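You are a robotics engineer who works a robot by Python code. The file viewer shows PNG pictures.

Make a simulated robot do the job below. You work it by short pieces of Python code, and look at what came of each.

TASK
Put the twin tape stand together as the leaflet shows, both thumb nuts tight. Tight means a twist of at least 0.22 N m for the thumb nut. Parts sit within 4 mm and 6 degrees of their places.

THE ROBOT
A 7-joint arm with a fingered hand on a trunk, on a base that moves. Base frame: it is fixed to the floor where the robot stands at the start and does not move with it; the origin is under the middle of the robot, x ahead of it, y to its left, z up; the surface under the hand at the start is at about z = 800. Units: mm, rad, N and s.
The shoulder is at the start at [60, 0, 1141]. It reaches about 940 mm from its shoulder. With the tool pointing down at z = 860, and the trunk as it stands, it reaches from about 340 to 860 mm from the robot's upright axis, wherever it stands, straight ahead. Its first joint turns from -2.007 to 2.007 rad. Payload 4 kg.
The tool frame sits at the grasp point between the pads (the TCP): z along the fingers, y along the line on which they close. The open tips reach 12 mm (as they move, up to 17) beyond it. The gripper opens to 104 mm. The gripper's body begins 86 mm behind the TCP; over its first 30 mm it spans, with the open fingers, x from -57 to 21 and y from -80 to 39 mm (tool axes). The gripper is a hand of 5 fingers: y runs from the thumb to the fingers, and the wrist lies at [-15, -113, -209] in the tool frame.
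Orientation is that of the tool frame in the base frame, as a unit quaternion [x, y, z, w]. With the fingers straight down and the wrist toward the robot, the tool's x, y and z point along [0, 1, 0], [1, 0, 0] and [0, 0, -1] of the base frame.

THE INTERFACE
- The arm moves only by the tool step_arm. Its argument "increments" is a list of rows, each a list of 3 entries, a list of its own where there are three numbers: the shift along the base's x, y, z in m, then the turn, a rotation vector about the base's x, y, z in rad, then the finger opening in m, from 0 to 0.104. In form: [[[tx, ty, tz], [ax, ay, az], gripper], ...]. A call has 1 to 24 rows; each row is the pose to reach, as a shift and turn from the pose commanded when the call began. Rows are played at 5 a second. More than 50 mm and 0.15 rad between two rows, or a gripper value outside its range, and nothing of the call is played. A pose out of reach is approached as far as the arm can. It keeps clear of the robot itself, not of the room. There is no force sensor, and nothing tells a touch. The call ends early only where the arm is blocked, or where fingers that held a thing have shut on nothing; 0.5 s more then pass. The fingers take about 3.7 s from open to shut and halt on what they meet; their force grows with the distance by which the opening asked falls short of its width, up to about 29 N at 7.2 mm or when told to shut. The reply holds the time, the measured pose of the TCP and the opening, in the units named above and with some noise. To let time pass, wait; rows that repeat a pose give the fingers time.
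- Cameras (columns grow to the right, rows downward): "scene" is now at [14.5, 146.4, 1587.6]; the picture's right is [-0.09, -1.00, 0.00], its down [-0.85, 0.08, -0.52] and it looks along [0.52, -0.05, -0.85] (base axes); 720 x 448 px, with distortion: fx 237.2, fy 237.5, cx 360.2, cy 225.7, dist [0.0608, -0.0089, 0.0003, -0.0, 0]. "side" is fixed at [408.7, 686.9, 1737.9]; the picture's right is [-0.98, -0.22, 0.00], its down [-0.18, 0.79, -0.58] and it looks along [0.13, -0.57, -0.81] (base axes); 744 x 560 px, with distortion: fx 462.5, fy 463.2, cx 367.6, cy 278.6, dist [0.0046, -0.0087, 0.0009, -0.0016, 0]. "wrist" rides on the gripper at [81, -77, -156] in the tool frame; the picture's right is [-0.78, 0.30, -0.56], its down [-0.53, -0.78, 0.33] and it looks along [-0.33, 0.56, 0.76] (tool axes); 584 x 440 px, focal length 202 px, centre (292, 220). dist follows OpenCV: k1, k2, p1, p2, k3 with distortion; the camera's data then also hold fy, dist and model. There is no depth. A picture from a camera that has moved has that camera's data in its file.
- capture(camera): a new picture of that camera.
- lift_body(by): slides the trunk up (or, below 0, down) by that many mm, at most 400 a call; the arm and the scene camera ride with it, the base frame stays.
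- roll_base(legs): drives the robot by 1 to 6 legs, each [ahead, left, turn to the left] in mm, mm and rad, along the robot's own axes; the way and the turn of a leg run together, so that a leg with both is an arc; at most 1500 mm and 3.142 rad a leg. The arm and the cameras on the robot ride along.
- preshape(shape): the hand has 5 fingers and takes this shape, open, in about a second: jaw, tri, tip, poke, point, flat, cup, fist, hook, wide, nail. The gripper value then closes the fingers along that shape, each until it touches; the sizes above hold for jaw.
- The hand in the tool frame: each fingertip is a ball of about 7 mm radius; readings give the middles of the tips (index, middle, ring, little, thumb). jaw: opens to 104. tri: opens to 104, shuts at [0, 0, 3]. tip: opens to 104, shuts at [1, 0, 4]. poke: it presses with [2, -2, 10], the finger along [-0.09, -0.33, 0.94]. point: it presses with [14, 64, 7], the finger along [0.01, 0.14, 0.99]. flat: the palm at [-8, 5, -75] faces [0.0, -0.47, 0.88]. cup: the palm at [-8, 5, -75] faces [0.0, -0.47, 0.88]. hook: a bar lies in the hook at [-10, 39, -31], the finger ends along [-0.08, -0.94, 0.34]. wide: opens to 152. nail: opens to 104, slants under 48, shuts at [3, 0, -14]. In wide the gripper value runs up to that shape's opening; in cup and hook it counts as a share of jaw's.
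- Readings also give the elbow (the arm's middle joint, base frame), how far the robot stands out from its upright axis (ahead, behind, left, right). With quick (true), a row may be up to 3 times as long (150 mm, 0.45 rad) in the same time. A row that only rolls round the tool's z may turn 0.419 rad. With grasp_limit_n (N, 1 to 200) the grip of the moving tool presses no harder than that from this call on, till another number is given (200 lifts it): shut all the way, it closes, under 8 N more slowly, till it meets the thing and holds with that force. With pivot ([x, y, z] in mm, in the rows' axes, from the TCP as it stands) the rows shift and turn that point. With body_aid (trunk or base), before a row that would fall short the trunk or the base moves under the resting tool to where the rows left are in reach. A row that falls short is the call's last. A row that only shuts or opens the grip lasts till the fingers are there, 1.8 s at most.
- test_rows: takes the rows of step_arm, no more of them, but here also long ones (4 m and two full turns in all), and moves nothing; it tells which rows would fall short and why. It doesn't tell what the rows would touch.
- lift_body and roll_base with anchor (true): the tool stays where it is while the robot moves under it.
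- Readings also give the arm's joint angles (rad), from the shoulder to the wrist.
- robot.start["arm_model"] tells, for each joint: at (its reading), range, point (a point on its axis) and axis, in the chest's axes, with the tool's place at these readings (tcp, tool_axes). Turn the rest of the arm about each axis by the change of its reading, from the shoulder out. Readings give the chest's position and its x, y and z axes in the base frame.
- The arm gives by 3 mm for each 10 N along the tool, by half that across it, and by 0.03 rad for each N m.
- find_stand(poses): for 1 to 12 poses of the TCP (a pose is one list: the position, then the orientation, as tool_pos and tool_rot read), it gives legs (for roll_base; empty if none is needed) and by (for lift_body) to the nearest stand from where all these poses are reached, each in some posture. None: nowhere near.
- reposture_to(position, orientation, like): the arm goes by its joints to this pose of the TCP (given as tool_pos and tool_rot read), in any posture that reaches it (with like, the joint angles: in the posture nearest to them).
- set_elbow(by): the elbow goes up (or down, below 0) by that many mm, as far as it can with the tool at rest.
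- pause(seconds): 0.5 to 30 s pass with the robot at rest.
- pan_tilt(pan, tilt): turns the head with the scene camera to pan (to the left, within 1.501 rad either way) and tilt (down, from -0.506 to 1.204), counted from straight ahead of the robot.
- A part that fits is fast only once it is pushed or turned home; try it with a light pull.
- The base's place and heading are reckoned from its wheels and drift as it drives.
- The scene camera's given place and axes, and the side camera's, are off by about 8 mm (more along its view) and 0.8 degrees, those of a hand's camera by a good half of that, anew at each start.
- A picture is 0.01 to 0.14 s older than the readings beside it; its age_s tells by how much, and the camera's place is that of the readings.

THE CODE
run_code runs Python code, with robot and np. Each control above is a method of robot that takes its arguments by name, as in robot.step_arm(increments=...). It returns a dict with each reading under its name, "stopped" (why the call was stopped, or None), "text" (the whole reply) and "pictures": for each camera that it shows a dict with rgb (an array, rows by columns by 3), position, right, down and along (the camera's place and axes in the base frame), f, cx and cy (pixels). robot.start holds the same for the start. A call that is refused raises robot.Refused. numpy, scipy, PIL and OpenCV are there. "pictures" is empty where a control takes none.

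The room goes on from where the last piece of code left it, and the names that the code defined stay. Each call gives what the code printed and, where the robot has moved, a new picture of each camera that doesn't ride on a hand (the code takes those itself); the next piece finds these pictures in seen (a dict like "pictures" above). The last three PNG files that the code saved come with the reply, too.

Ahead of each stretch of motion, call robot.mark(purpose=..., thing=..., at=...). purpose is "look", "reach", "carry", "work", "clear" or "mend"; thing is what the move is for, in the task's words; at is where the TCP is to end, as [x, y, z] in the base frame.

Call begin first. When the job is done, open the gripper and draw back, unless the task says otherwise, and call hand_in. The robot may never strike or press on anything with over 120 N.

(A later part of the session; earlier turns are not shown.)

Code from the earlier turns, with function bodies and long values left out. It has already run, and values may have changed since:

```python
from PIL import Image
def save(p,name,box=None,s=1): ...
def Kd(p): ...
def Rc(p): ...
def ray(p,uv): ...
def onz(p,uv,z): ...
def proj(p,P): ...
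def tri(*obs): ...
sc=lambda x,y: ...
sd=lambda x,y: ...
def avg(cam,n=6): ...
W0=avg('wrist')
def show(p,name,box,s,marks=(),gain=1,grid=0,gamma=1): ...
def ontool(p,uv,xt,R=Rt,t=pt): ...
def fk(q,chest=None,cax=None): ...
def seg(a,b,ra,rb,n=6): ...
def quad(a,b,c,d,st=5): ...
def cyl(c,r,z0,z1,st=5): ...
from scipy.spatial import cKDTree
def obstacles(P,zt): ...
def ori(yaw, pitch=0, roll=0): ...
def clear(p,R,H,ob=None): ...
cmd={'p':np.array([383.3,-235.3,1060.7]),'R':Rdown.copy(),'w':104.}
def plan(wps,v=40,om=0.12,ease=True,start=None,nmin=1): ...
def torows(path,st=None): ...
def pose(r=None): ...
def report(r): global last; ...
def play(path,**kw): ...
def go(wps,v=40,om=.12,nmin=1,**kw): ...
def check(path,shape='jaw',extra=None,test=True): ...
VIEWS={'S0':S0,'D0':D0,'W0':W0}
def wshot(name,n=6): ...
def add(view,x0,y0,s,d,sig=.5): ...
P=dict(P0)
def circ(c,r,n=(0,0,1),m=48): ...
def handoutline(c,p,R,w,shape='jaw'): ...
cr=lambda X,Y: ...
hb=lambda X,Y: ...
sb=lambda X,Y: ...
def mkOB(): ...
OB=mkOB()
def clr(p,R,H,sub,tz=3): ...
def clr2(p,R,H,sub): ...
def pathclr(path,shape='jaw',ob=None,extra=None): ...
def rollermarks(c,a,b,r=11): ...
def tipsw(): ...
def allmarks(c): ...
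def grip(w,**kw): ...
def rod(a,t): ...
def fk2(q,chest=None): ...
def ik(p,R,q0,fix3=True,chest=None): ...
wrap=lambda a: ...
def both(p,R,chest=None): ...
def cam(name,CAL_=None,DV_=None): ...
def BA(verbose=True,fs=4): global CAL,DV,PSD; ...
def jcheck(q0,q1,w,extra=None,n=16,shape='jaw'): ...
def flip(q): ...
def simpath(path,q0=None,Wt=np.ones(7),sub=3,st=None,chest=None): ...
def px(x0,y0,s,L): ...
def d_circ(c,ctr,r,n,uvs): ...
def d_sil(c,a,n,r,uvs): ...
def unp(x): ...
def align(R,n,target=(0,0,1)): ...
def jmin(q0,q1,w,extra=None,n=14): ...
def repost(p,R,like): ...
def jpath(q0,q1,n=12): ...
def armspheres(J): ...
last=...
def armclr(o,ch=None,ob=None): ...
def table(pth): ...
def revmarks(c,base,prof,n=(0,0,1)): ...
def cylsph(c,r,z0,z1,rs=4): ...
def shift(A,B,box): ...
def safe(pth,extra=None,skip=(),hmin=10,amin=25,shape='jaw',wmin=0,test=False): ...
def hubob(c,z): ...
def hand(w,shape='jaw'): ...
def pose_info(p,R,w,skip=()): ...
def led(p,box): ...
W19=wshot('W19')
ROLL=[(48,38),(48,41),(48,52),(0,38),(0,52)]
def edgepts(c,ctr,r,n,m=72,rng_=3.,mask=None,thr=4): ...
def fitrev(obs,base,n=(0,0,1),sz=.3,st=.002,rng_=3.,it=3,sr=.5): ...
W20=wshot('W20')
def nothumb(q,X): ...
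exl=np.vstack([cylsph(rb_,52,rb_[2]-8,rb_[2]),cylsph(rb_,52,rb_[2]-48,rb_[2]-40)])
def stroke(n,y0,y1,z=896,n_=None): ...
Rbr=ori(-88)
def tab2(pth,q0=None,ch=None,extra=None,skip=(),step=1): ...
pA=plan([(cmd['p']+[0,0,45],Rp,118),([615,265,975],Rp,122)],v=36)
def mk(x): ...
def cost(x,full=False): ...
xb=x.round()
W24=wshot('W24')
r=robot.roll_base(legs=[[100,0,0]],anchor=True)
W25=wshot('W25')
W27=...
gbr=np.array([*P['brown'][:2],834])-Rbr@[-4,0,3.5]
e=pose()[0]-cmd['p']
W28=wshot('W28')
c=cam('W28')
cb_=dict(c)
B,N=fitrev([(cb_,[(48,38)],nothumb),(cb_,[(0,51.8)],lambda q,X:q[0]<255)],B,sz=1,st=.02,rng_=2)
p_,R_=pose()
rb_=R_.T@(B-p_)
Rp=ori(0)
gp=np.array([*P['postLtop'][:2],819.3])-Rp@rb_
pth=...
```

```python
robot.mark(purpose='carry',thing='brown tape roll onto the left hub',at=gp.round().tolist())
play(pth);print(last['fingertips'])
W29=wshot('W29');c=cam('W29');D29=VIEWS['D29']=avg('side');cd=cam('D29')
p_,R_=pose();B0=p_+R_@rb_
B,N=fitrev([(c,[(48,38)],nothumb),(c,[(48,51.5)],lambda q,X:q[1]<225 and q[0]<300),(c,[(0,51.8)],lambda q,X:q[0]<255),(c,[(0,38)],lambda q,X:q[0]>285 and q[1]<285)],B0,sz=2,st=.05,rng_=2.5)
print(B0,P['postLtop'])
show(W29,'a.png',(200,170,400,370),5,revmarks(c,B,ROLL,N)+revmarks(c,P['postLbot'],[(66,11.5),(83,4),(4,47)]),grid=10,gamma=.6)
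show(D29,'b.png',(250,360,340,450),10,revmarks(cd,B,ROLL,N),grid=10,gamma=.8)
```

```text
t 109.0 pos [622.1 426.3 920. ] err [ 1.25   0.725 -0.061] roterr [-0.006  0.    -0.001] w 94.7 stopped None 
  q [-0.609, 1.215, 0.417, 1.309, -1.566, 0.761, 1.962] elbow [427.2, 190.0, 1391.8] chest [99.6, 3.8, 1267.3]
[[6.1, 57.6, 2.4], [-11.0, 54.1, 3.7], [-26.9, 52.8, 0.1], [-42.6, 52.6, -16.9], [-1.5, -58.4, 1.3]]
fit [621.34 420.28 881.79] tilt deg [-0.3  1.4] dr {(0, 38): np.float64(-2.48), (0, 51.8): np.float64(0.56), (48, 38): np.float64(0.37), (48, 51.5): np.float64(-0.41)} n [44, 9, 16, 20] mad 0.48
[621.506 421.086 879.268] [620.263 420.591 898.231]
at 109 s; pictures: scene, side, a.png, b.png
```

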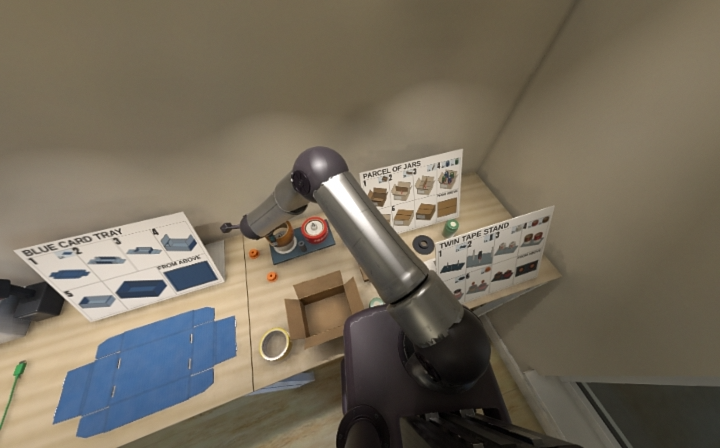

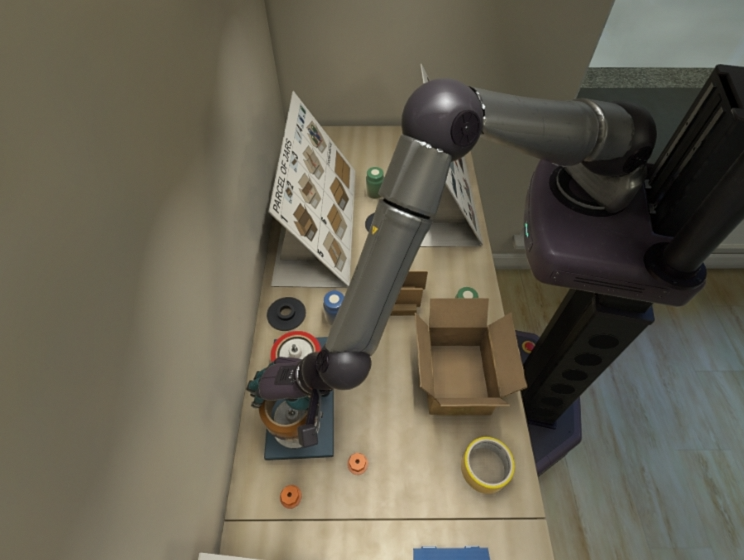

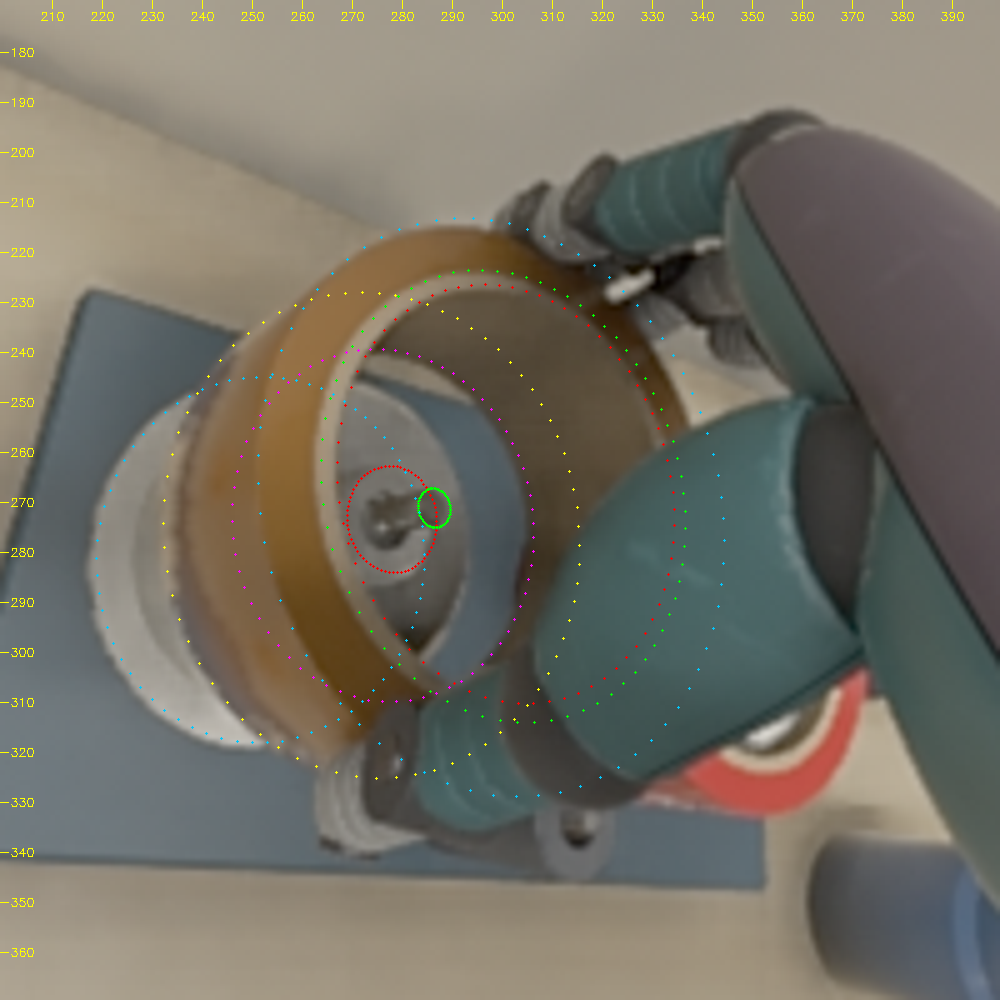

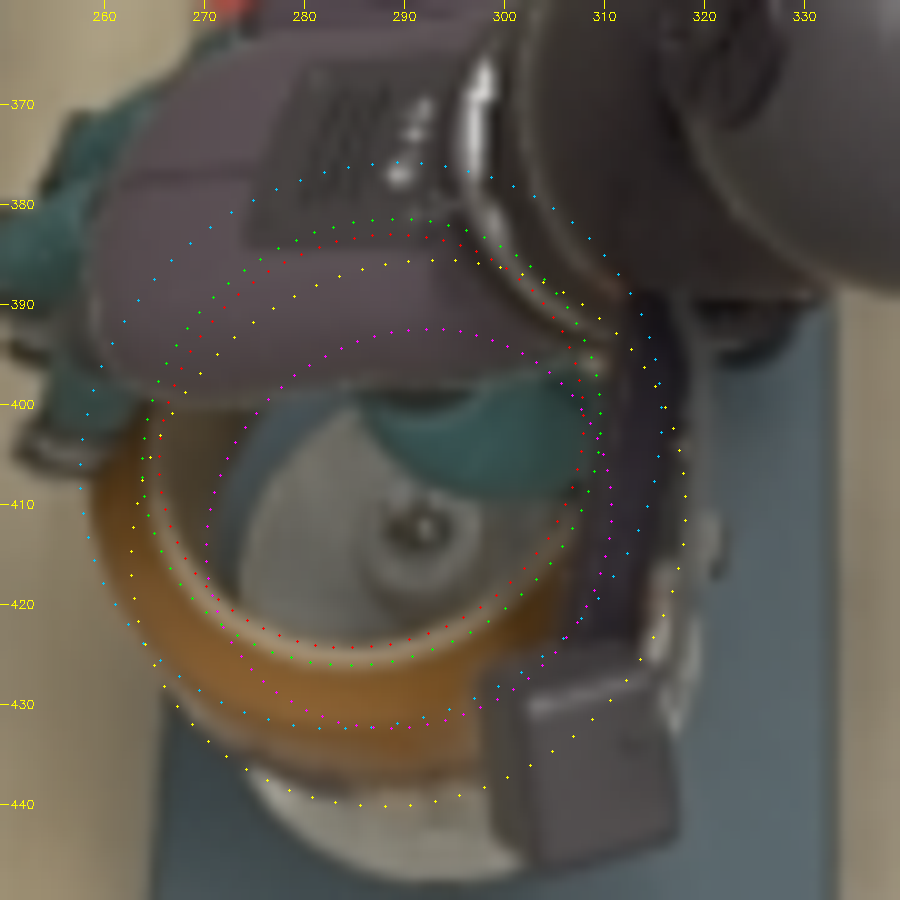

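```python
c8=cam('W28');B8=c8['tp']+c8['tR']@rb_
a=show(W28,None,(220,200,350,340),6,revmarks(c8,B8,ROLL,-c8['tR'][:,2]),gamma=.5,gain=1.3);b=show(W29,None,(220,200,350,340),6,revmarks(c,B0,ROLL,-R_[:,2]),gamma=.5,gain=1.3)
Image.fromarray(np.hstack([a,b])).save('a.png')
B,N=fitrev([(c,[(48,38)],nothumb),(c,[(48,51)],lambda q,X:q[1]<225 and q[0]<300),(c,[(0,49)],lambda q,X:q[0]<255),(c,[(0,37)],lambda q,X:q[0]>277 and q[1]<295),(cd,[(48,38)],lambda q,X:q[1]>403 and q[0]<300),(cd,[(0,49)],lambda q,X:q[1]>433 and q[0]<297)],B0,sz=2,st=.05,rng_=2,sr=2)
show(D29,'b.png',(250,360,340,450),8,revmarks(cd,B,[(48,38),(48,51),(0,37),(0,49)],N)+revmarks(cd,P['postLbot'],[(4,47)]),grid=10,gamma=.8)
Bh,_=fitrev([(c,[(4,47)],lambda q,X:q[0]<232 or(q[1]>312 and q[0]<250))],P['postLbot'],rng_=2)
```

```text
fit [622.66 418.79 877.65] tilt deg [-0.2  1.4] dr {(0, 37): np.float64(-0.25), (0, 49): np.float64(1.55), (48, 38): np.float64(0.27), (48, 51): np.float64(1.01)} n [36, 9, 11, 27, 22, 11] mad 0.44
fit [619.16 421.59 815.81] tilt deg [0. 0.] dr {(4, 47): np.float64(0.09)} n [27] mad 0.14
at 109 s; pictures: a.png, b.png
```

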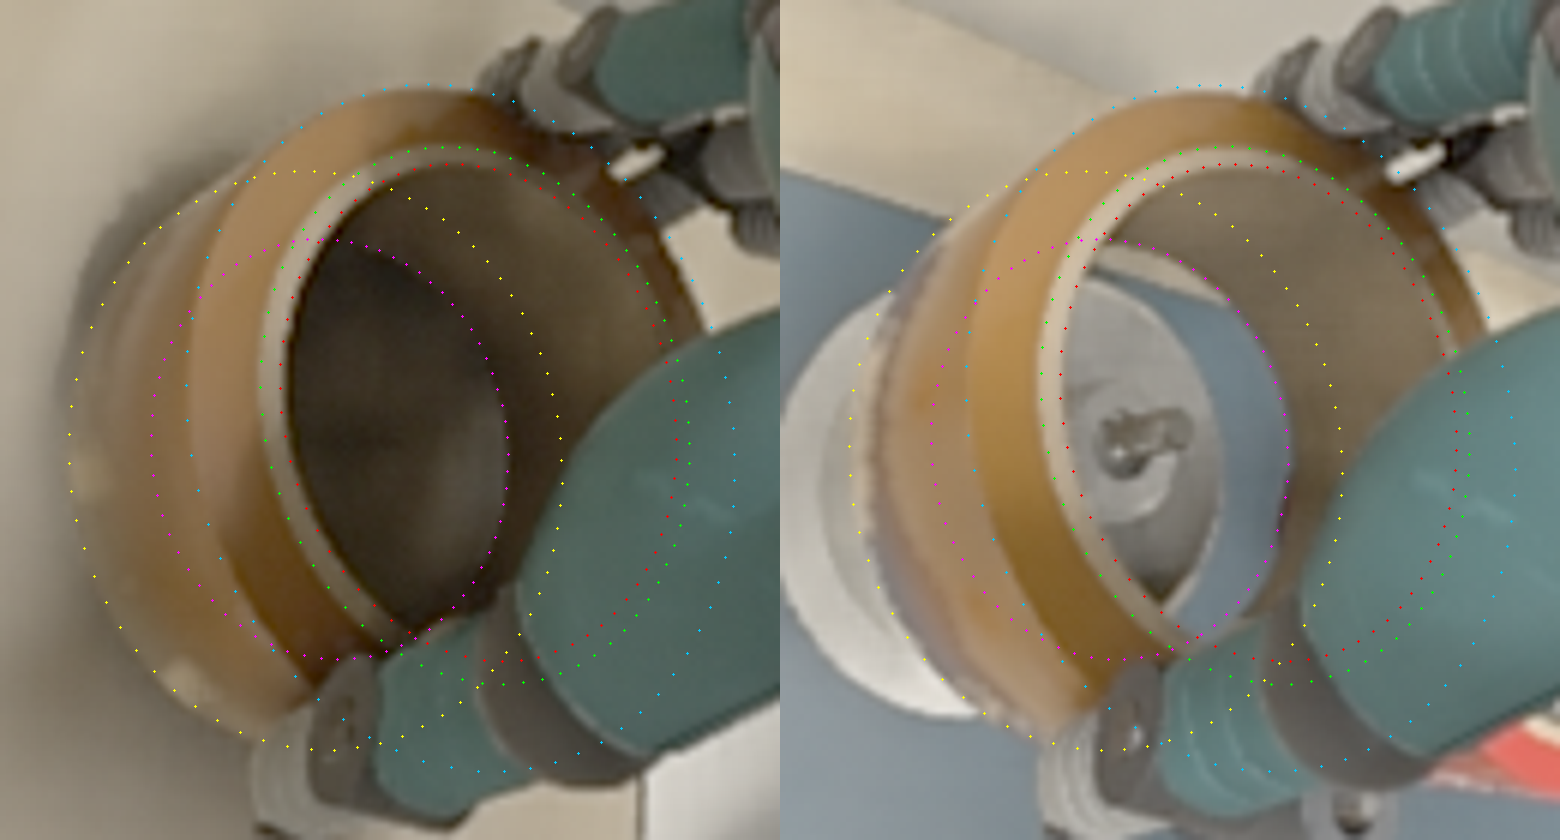

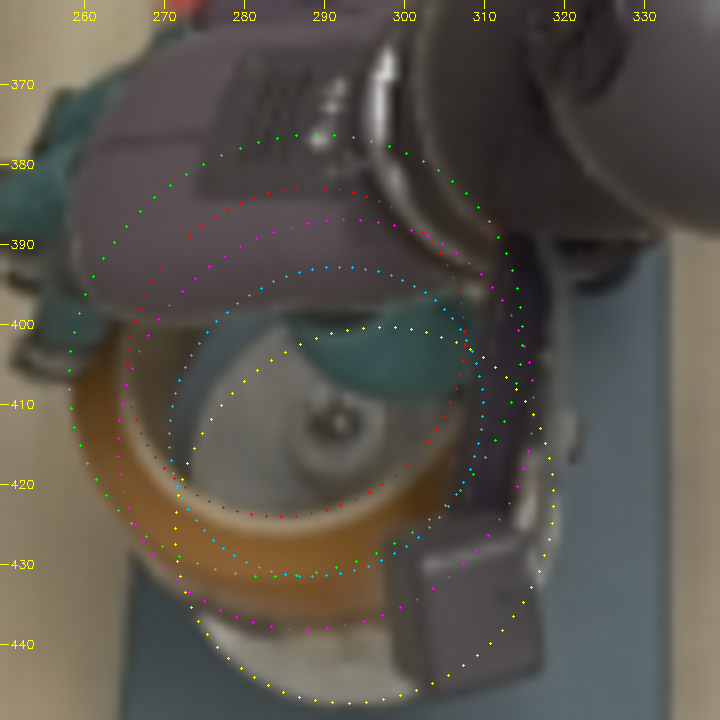

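```python
d=np.array([-1.9,.2,0])
go([(cmd['p']+d+[0,0,-7],Rp),(cmd['p']+d+[0,0,-27],Rp)],v=9)
w_=avg('wrist',2);s_,v=shift(W29,w_,(246,228,266,305));print(s_,v)
if np.abs(s_).max()<=1 and (pose()[0]-cmd['p'])[2]<3:
    go([([*cmd['p'][:2],gp[2]-1.5],Rp)],v=14)
    w_=avg('wrist',2);s_,v=shift(W29,w_,(246,228,266,305));print(s_,v)
    if np.abs(s_).max()<=2:
        robot.mark(purpose='clear',thing='brown tape roll',at=(cmd['p']+[0,0,60]).round().tolist())
        grip(116)
W30=wshot('W30');c=cam('W30')
B,N=fitrev([(c,[(48,38)],nothumb),(c,[(0,51.5)],lambda q,X:q[0]<255)],P['postLbot']+[0,0,4],sz=2,st=.05,rng_=2)
show(W30,'a.png',(200,170,400,370),4,revmarks(c,P['postLbot']+[0,0,4],ROLL),grid=10,gamma=.6)
DISC=[(15,14),(15,19),(3,19),(3,45),(0,45)]
ims=[]
for v,n,s_ in(('W26','disc2',30),('W23','disc1',60),('W0','disc1',30),('D0','disc1',30),('D0','disc2',30),('W22','disc1',60)):
    c=cam(v);u=proj(c,[*P[n][:2],805])[0].round().astype(int)
    ims.append(show(c,None,(u[0]-s_,u[1]-s_,u[0]+s_,u[1]+s_),240//s_,revmarks(c,[*P[n][:2],800],DISC),gamma=.5))
Image.fromarray(np.vstack([np.hstack(ims[:3]),np.hstack(ims[3:])])).save('b.png')
a=show(W19,None,(270,340,390,440),6,gamma=.5);b=show(W20,None,(270,340,390,440),6,gamma=.5)
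Image.fromarray(np.vstack([np.hstack([a,b]),show(W0,None,(130,255,310,335),8,gamma=.5)])).save('c.png')
```

```text
t 110.4 pos [619.2 426.2 892.9] err [ 0.25   0.425 -0.161] roterr [-0.003 -0.003 -0.001] w 94.8 stopped None 
  q [-0.621, 1.271, 0.407, 1.286, -1.614, 0.754, 2.014] elbow [429.6, 196.0, 1368.1] chest [101.3, 4.2, 1267.5]
[0 0] 0.81
t 111.8 pos [619.1 426.2 861.3] err [0.15  0.425 2.739] roterr [-0.004 -0.007 -0.003] w 94.8 stopped None 
  q [-0.646, 1.346, 0.372, 1.236, -1.653, 0.73, 2.063] elbow [431.6, 204.2, 1347.7] chest [101.0, 4.0, 1267.6]
[1 3] 0.76
fit [618.41 420.34 820.27] tilt deg [ 2.5 -0.1] dr {(0, 51.5): np.float64(0.99), (48, 38): np.float64(-0.78)} n [42, 10] mad 0.31
at 112 s; pictures: scene, side, a.png, b.png, c.png
```

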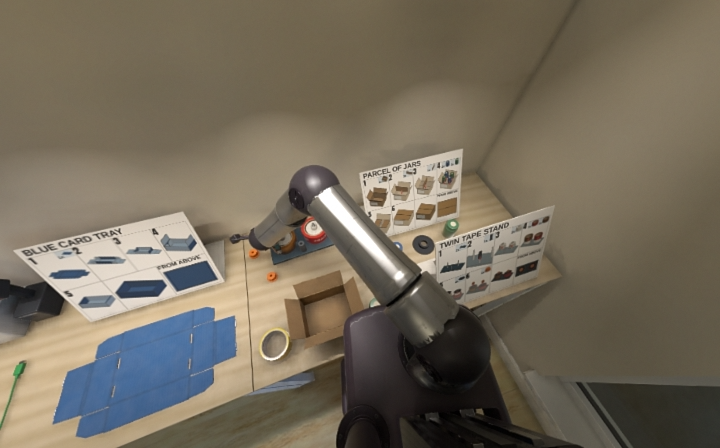

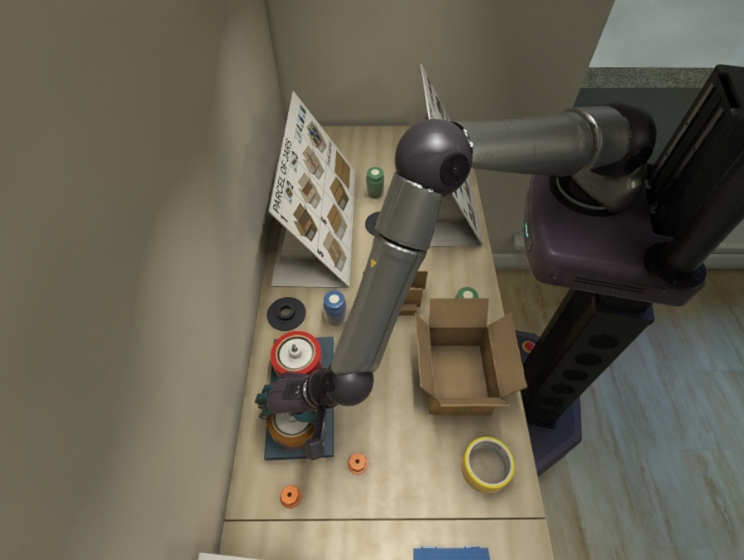

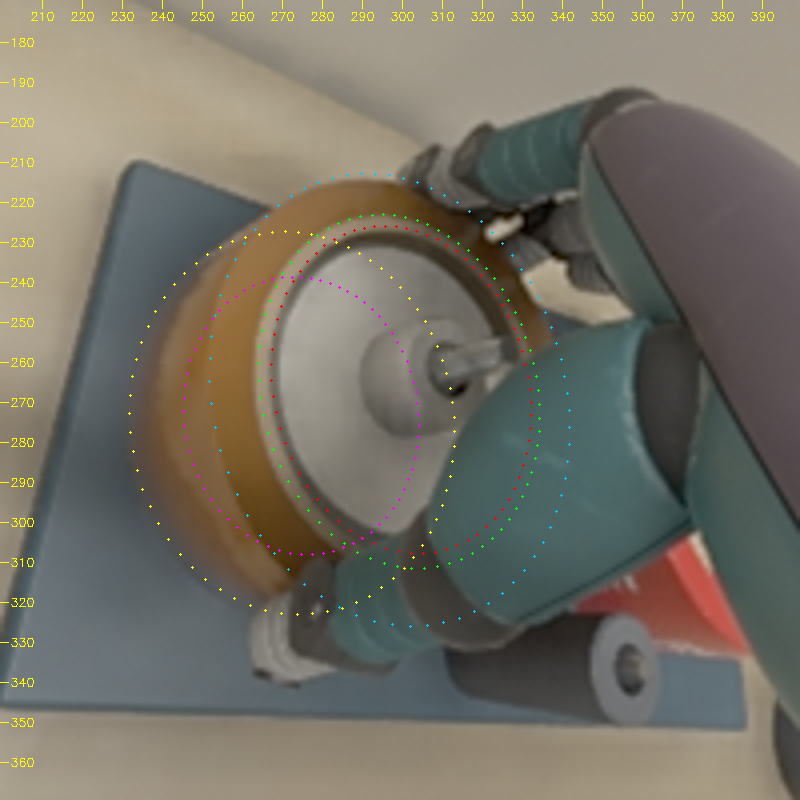

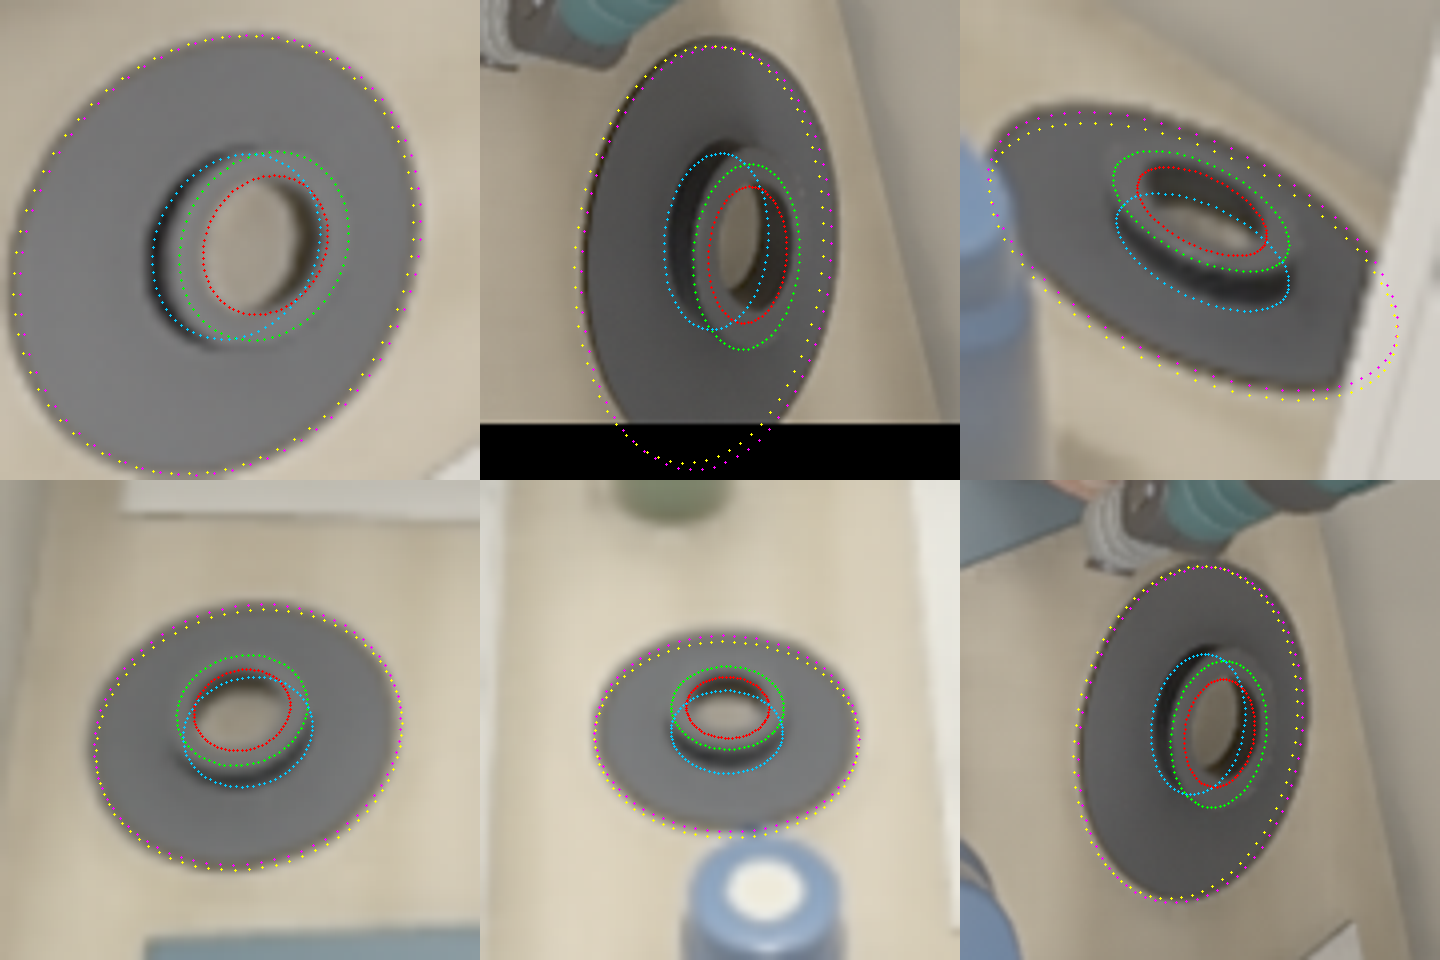

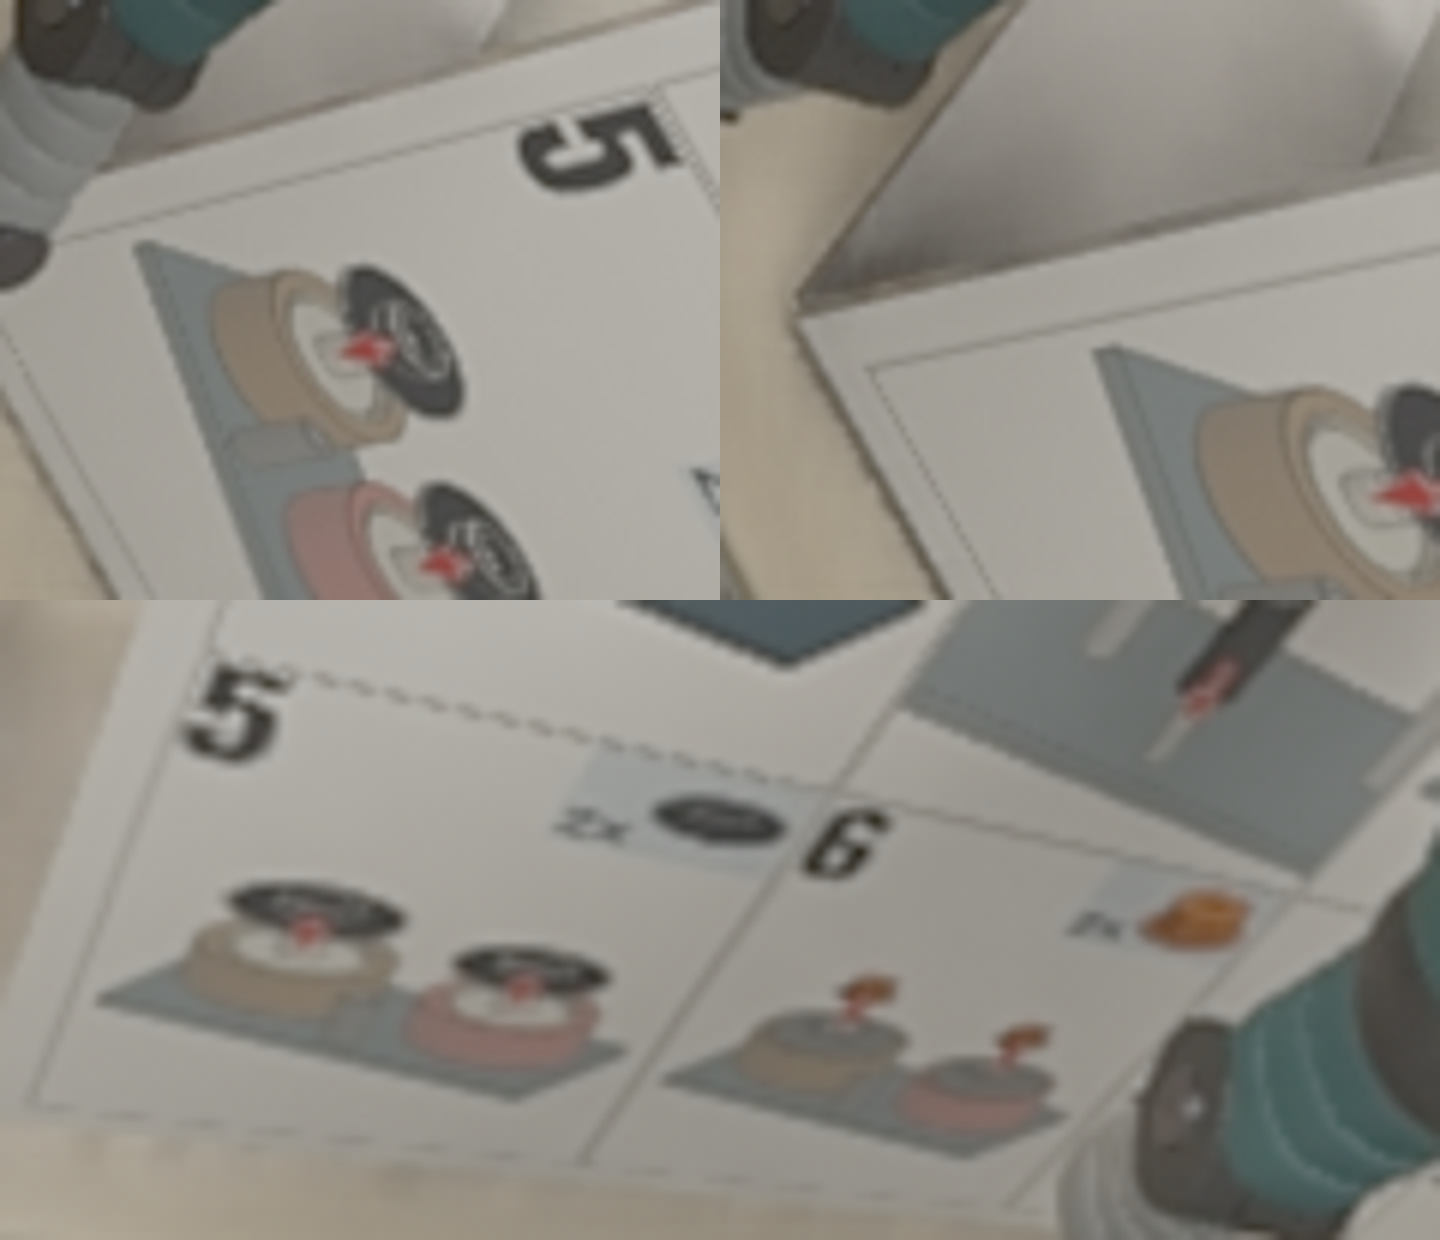

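```python
robot.mark(purpose='clear',thing='brown tape roll',at=(cmd['p']+[0,0,60]).round().tolist())
grip(116)
W31=wshot('W31');c=cam('W31')
B,N=fitrev([(c,[(48,38)],nothumb)],P['postLbot']+[0,0,4],sz=2,st=.05,rng_=2)
def br(c,g=.55): q=dict(c);q['rgb']=255*(np.asarray(c['rgb'])/255)**g;return q
B1,_=fitrev([(br(cam(v)),[(3,45.5)],None) for v in('W23','W22','W14','W15','D0','W0','W13')],[*P['disc1'][:2],800],sz=3,sr=2)
B2,_=fitrev([(br(cam(v)),[(3,45.5)],None) for v in('W26','D0','S0')],[*P['disc2'][:2],800],sz=3,sr=2)
DISC=[(13,13.8),(13,19.5),(4,19.5),(4,45.5),(0,45.5)]
ims=[]
for v,b_,s_ in(('W26',B2,20),('W23',B1,30),('W0',B1,20),('W15',B1,30),('W14',B1,24),('W22',B1,24)):
    c=cam(v);u=proj(c,[*b_[:2],808])[0].round().astype(int)
    ims.append(show(c,None,(u[0]-s_,u[1]-s_,u[0]+s_,u[1]+s_),240//s_,revmarks(c,[*b_[:2],800],DISC),gamma=.5,gain=1.5))
Image.fromarray(np.vstack([np.hstack(ims[:3]),np.hstack(ims[3:])])).save('b.png')
```

```text
t 113.1 pos [617.8 426.2 857.8] err [-1.15   0.425 -0.761] roterr [-0.004 -0.001 -0.003] w 116.7 stopped None 
  q [-0.644, 1.351, 0.375, 1.232, -1.644, 0.728, 2.053] elbow [430.8, 206.5, 1344.6] chest [100.8, 4.1, 1267.5]
  tips [[5.5, 65.4, -0.6], [-10.8, 65.8, 0.3], [-27.0, 65.6, -2.7], [-42.9, 62.3, -22.8], [-0.2, -66.0, -1.9]]
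fit [624.94 415.78 816.32] tilt deg [-3.5  2.6] dr {(48, 38): np.float64(-1.15)} n [43] mad 0.63
fit [726.34 171.35 799.59] tilt deg [-1.3  0.2] dr {(3, 45.5): np.float64(0.56)} n [57, 72, 72, 53, 72, 62, 43] mad 0.46
fit [ 563.23 -155.06  801.36] tilt deg [-0.   0.1] dr {(3, 45.5): np.float64(0.4)} n [72, 72, 72] mad 0.46
at 113 s; pictures: scene, side, b.png
```

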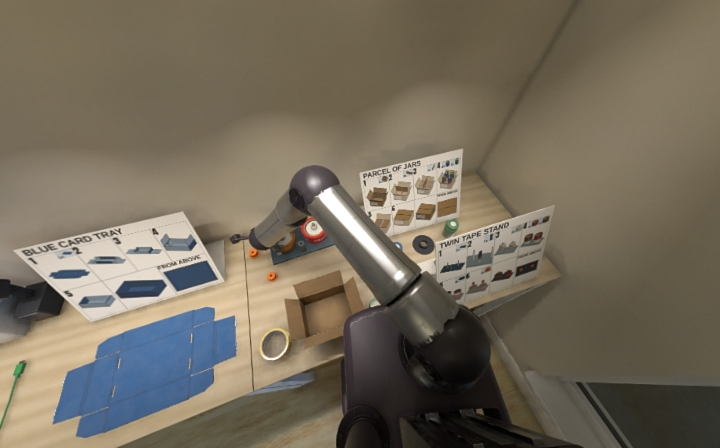

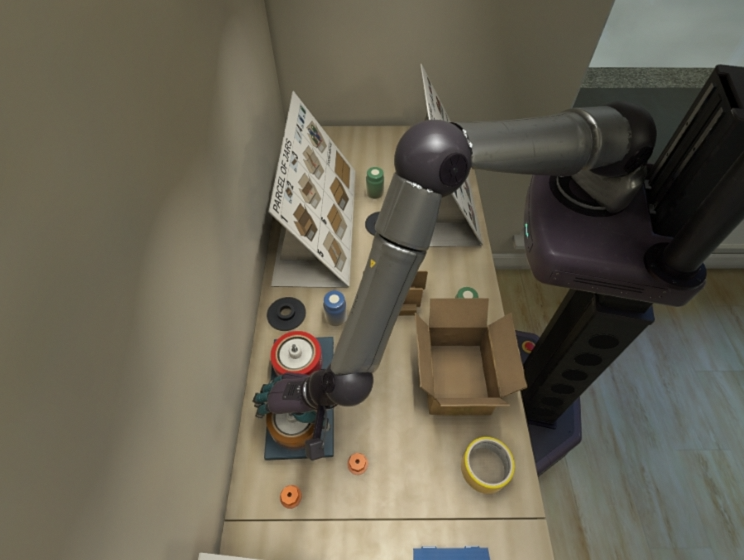

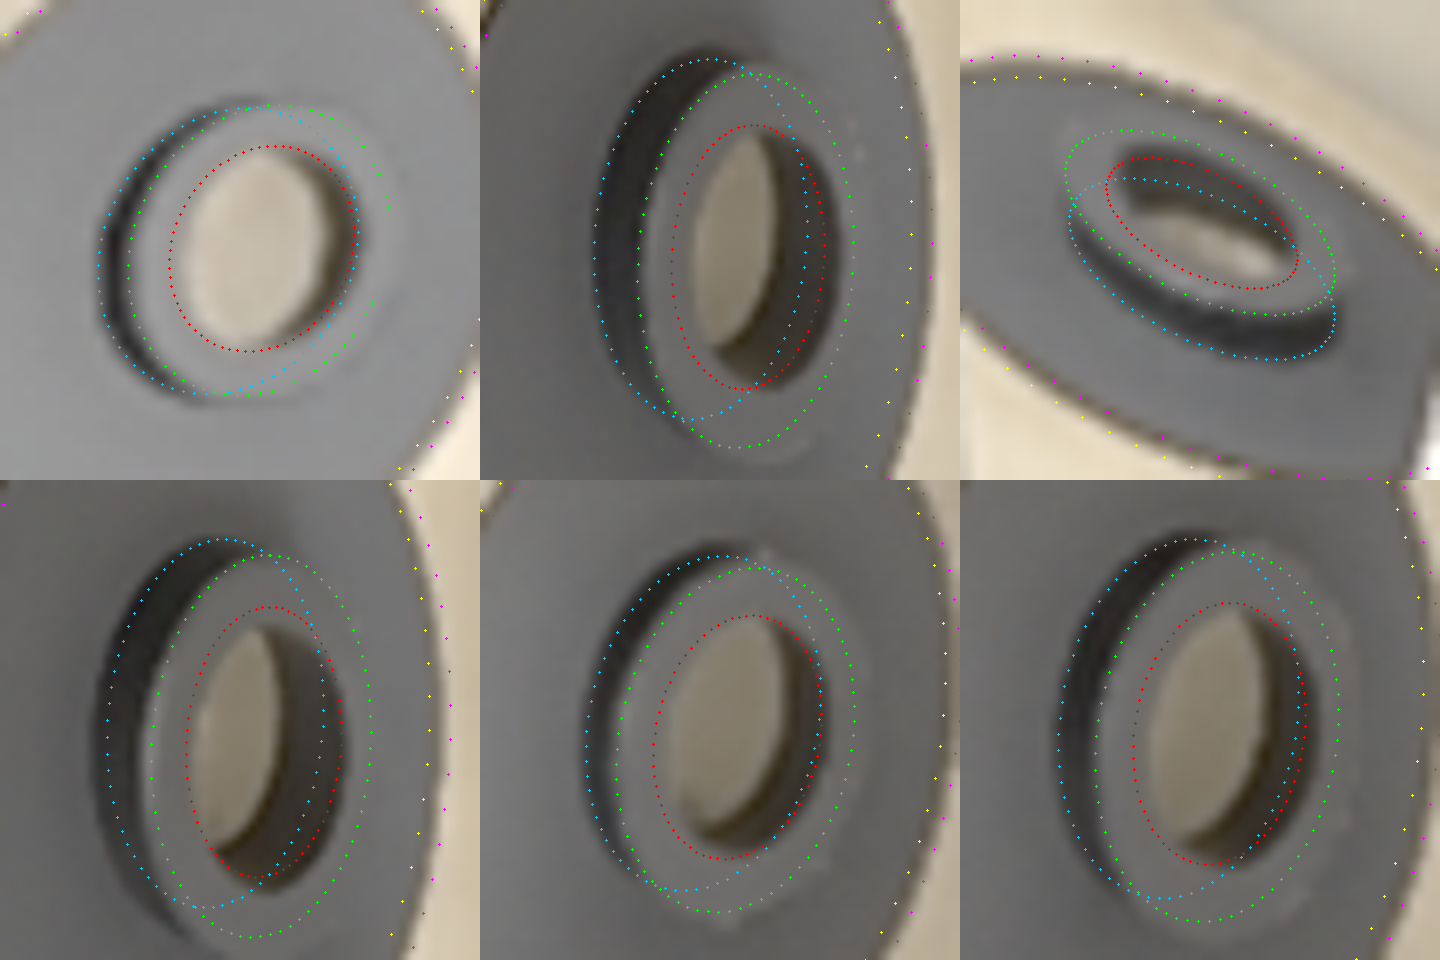

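```python
P['disc1']=np.array([726.3,171.4,814]);P['disc2']=np.array([563.2,-155.3,814]);DISC=[(14,13.5),(14,20.5),(3.5,20.5),(3.5,46),(0,46)]
c=cam('W24');e1=onz(c,(280.3,140),800);e2=onz(c,(341,438),800);c=cam('W27');e3=onz(c,(22,81),800);print(e1,e2,e3,P['tblBack'])
ev=(e1-e2)/np.linalg.norm(e1-e2);eu=np.array([ev[1],-ev[0],0]);print(eu,(e1-P['disc1'])@eu,(e3-e1)@eu,(e1-P['postRtop'])@eu)
OB['wall']=cKDTree(quad(e1+ev*300,e1-ev*1300,e1-ev*1300+[0,0,700],e1+ev*300+[0,0,700],7))
OB['rollL']=cKDTree(np.vstack([cyl(P['postLtop'],52,819,868),circ([*P['postLtop'][:2],868],44)]))
for yw in range(-55,0,5):
    print(yw,[clr2(np.array([*P['disc1'][:2],810.5])-ori(yw,2,ro)@[-3,0,3.5],ori(yw,2,ro),hand(52),OB) for ro in(0,4)])
show(W24,'a.png',(250,280,400,440),5,[proj(cam('W24'),[e2+ev*s for s in range(0,250,15)])],gamma=.6,grid=10)
```

```text
[696.199 610.97  800.   ] [826.467  23.349 800.   ] [ 953.851 -511.792  800.   ] [695.252 610.381 799.262]
[0.976 0.216 0.   ] 65.74944702800421 8.54346511315555 108.5898582158313
-55 [(-3.4, 'wall'), (7.5, 'wall')]
-50 [(6.8, 'wall'), (17.6, 'wall')]
-45 [(17.7, 'wall'), (27.8, 'wall')]
-40 [(23.4, 'wall'), (25.7, 'wall')]
-35 [(21.5, 'wall'), (23.6, 'wall')]
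-30 [(19.6, 'wall'), (21.6, 'wall')]
-25 [(18.3, 'wall'), (19.9, 'wall')]
-20 [(16.9, 'wall'), (18.6, 'wall')]
-15 [(16.2, 'wall'), (17.4, 'wall')]
-10 [(15.2, 'wall'), (16.2, 'wall')]
-5 [(13.3, 'wall'), (14.0, 'wall')]
at 113 s; pictures: a.png
```

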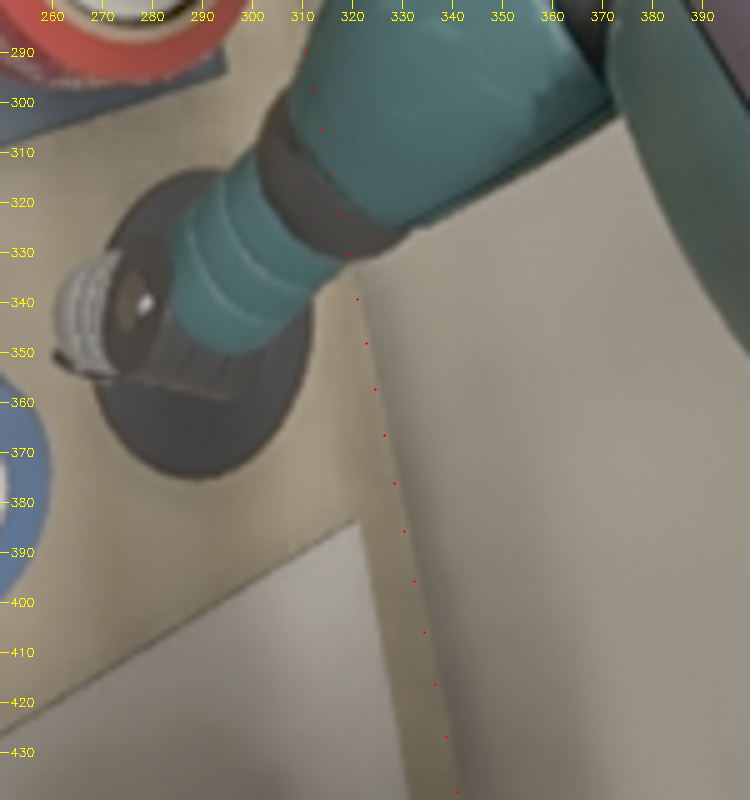

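```python
Rd=ori(-80,1.5);gd=np.array([*P['disc2'][:2],810.2])-Rd@[-3,0,3.5]
pth=plan([(cmd['p']+[0,0,50],Rp,116),([595,290,975],ori(-25),95),([575,30,965],ori(-68),66),(gd+[3,25,85],Rd,56),(gd+[0,0,28],Rd,56)],v=44,om=.135)
if safe(pth+[(gd,Rd,56)],skip=('rollL',),hmin=12,amin=35):
    robot.mark(purpose='reach',thing='disc between the leaflets',at=gd.round().tolist())
    play(pth);print(last['fingertips'])
    W32=wshot('W32');c=cam('W32');D32=VIEWS['D32']=avg('side');cd=cam('D32')
    B,_=fitrev([(br(c),[(0,46)],lambda q,X:q[0]<258),(br(c),[(3.5,46)],lambda q,X:q[0]>270 and 240<q[1]<285)],[*P['disc2'][:2],800])
    show(W32,'a.png',(210,200,350,340),6,revmarks(c,B,DISC)+[proj(c,tipsw())],grid=10,gamma=.5)
    show(D32,'b.png',(255,320,345,470),7,revmarks(cd,P['postRbot']+[0,0,4],ROLL[:3])+revmarks(cd,P['postLbot']+[0,0,4],ROLL[:3])+[allmarks(cd)],grid=10,gamma=.9)
```

```text
19 rows arm (67.7, 'twin') hand (22.4, 'hubL') limit 0.02 err 0.001 q [ 0.07  1.28 -0.05  1.75 -1.7   0.61  2.98] elbow [ 495.  -21. 1367.]
at 113 s; pictures: none, as the robot has not moved
```

```python
for yw in(-105,-95,-88,-70,-62):
    for ro in(0,-5):
        Rd=ori(yw,1.5,ro);gd=np.array([*P['disc2'][:2],810.2])-Rd@[-3,0,3.5]
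        pth=plan([(cmd['p']+[0,0,50],Rp,116),([595,290,975],ori(yw*.3),95),([575,30,965],ori(yw*.85,0,ro),66),(gd+[3,25,85],Rd,56),(gd+[0,0,28],Rd,56)],v=44,om=.135)
        print(yw,ro,end=' ');safe(pth+[(gd,Rd,56)],skip=('rollL',))
```

```text
-105 0 21 rows arm (96.1, 'parcel') hand (22.4, 'hubL') limit 0.21 err 0.001 q [ 0.12  1.31  0.03  1.58 -1.16  0.77  2.79] elbow [ 495.  -36. 1359.]
-105 -5 21 rows arm (82.1, 'parcel') hand (15.6, 'parcel') limit 0.38 err 0.001 q [ 0.15  1.32  0.06  1.52 -1.07  0.84  2.63] elbow [ 495.  -47. 1354.]
-95 0 20 rows arm (88.2, 'twin') hand (22.4, 'hubL') limit 0.17 err 0.001 q [ 0.09  1.29 -0.01  1.66 -1.34  0.69  2.83] elbow [ 495.  -26. 1363.]
-95 -5 20 rows arm (98.4, 'twin') hand (22.4, 'parcel') limit 0.35 err 0.001 q [ 0.12  1.31  0.03  1.59 -1.22  0.76  2.65] elbow [ 495.  -37. 1360.]
-88 0 19 rows arm (79.2, 'twin') hand (22.6, 'hubL') limit 0.11 err 0.001 q [ 0.08  1.29 -0.03  1.7  -1.49  0.64  2.89] elbow [ 495.  -21. 1366.]
-88 -5 20 rows arm (90.1, 'twin') hand (22.2, 'hubL') limit 0.32 err 0.001 q [ 0.1   1.3   0.    1.64 -1.35  0.7   2.68] elbow [ 495.  -29. 1363.]
-70 0 19 rows arm (45.2, 'twin') hand (22.4, 'hubL') limit 0.0 err 0.001 q [ 0.23  1.28  0.09  1.81 -2.02  0.72  3.  ] elbow [ 486.  -72. 1368.]
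-70 -5 19 rows arm (65.2, 'twin') hand (22.4, 'hubL') limit 0.15 err 0.001 q [ 0.09  1.28 -0.04  1.76 -1.79  0.61  2.86] elbow [ 494.  -25. 1368.]
-62 0 19 rows arm (29.1, 'twin') hand (22.4, 'hubL') limit 0.0 err 0.001 q [ 0.3   1.28  0.13  1.85 -2.22  0.76  3.  ] elbow [ 480.  -96. 1367.]
-62 -5 19 rows arm (50.0, 'twin') hand (22.4, 'hubL') limit 0.08 err 0.001 q [ 0.12  1.28 -0.02  1.8  -2.02  0.63  2.93] elbow [ 492.  -38. 1369.]
at 113 s; pictures: none, as the robot has not moved
```

```python
Rd=ori(-88,1.5,-2);gd=np.array([*P['disc2'][:2],810.2])-Rd@[-3,0,3.5]
pth=plan([(cmd['p']+[0,0,50],Rp,116),([595,290,975],ori(-27),95),([575,30,965],ori(-75,0,-2),66),(gd+[3,25,85],Rd,56),(gd+[0,0,28],Rd,56)],v=44,om=.135)
if safe(pth+[(gd,Rd,56)],skip=('rollL',),hmin=12,amin=35):
    robot.mark(purpose='reach',thing='disc between the leaflets',at=gd.round().tolist())
    play(pth);print(last['fingertips'])
    W32=wshot('W32');c=cam('W32');D32=VIEWS['D32']=avg('side');cd=cam('D32')
    B,_=fitrev([(br(c),[(0,46)],lambda q,X:q[0]<258),(br(c),[(3.5,46)],lambda q,X:q[0]>270 and 240<q[1]<285)],[*P['disc2'][:2],800])
    show(W32,'a.png',(210,200,350,340),6,revmarks(c,B,DISC)+[proj(c,tipsw())],grid=10,gamma=.5)
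    show(D32,'b.png',(255,320,345,470),7,revmarks(cd,P['postRbot']+[0,0,4],ROLL[:3])+revmarks(cd,P['postLbot']+[0,0,4],ROLL[:3])+[allmarks(cd)],grid=10,gamma=.9)
```

```text
19 rows arm (83.5, 'twin') hand (22.6, 'hubL') limit 0.2 err 0.001 q [ 0.08  1.29 -0.02  1.68 -1.43  0.66  2.8 ] elbow [ 495.  -24. 1365.]
t 117.7 pos [ 567.  -155.1  843.3] err [ 0.685 -0.     1.708] roterr [-0.003  0.004  0.005] w 56.7 stopped None 
  q [0.084, 1.201, -0.009, 1.738, -1.398, 0.675, 2.761] elbow [483.4, -27.4, 1393.0] chest [100.9, 0.6, 1266.9]
[[6.8, 34.4, 4.2], [-10.7, 34.9, 3.6], [-27.5, 35.1, 0.3], [-42.8, 37.0, -11.7], [0.1, -36.6, 3.5]]
fit [ 564.04 -156.5   799.96] tilt deg [-0. -0.] dr {(0, 46): np.float64(-0.21), (3.5, 46): np.float64(-0.36)} n [26, 16] mad 0.14
at 118 s; pictures: scene, side, a.png, b.png
```

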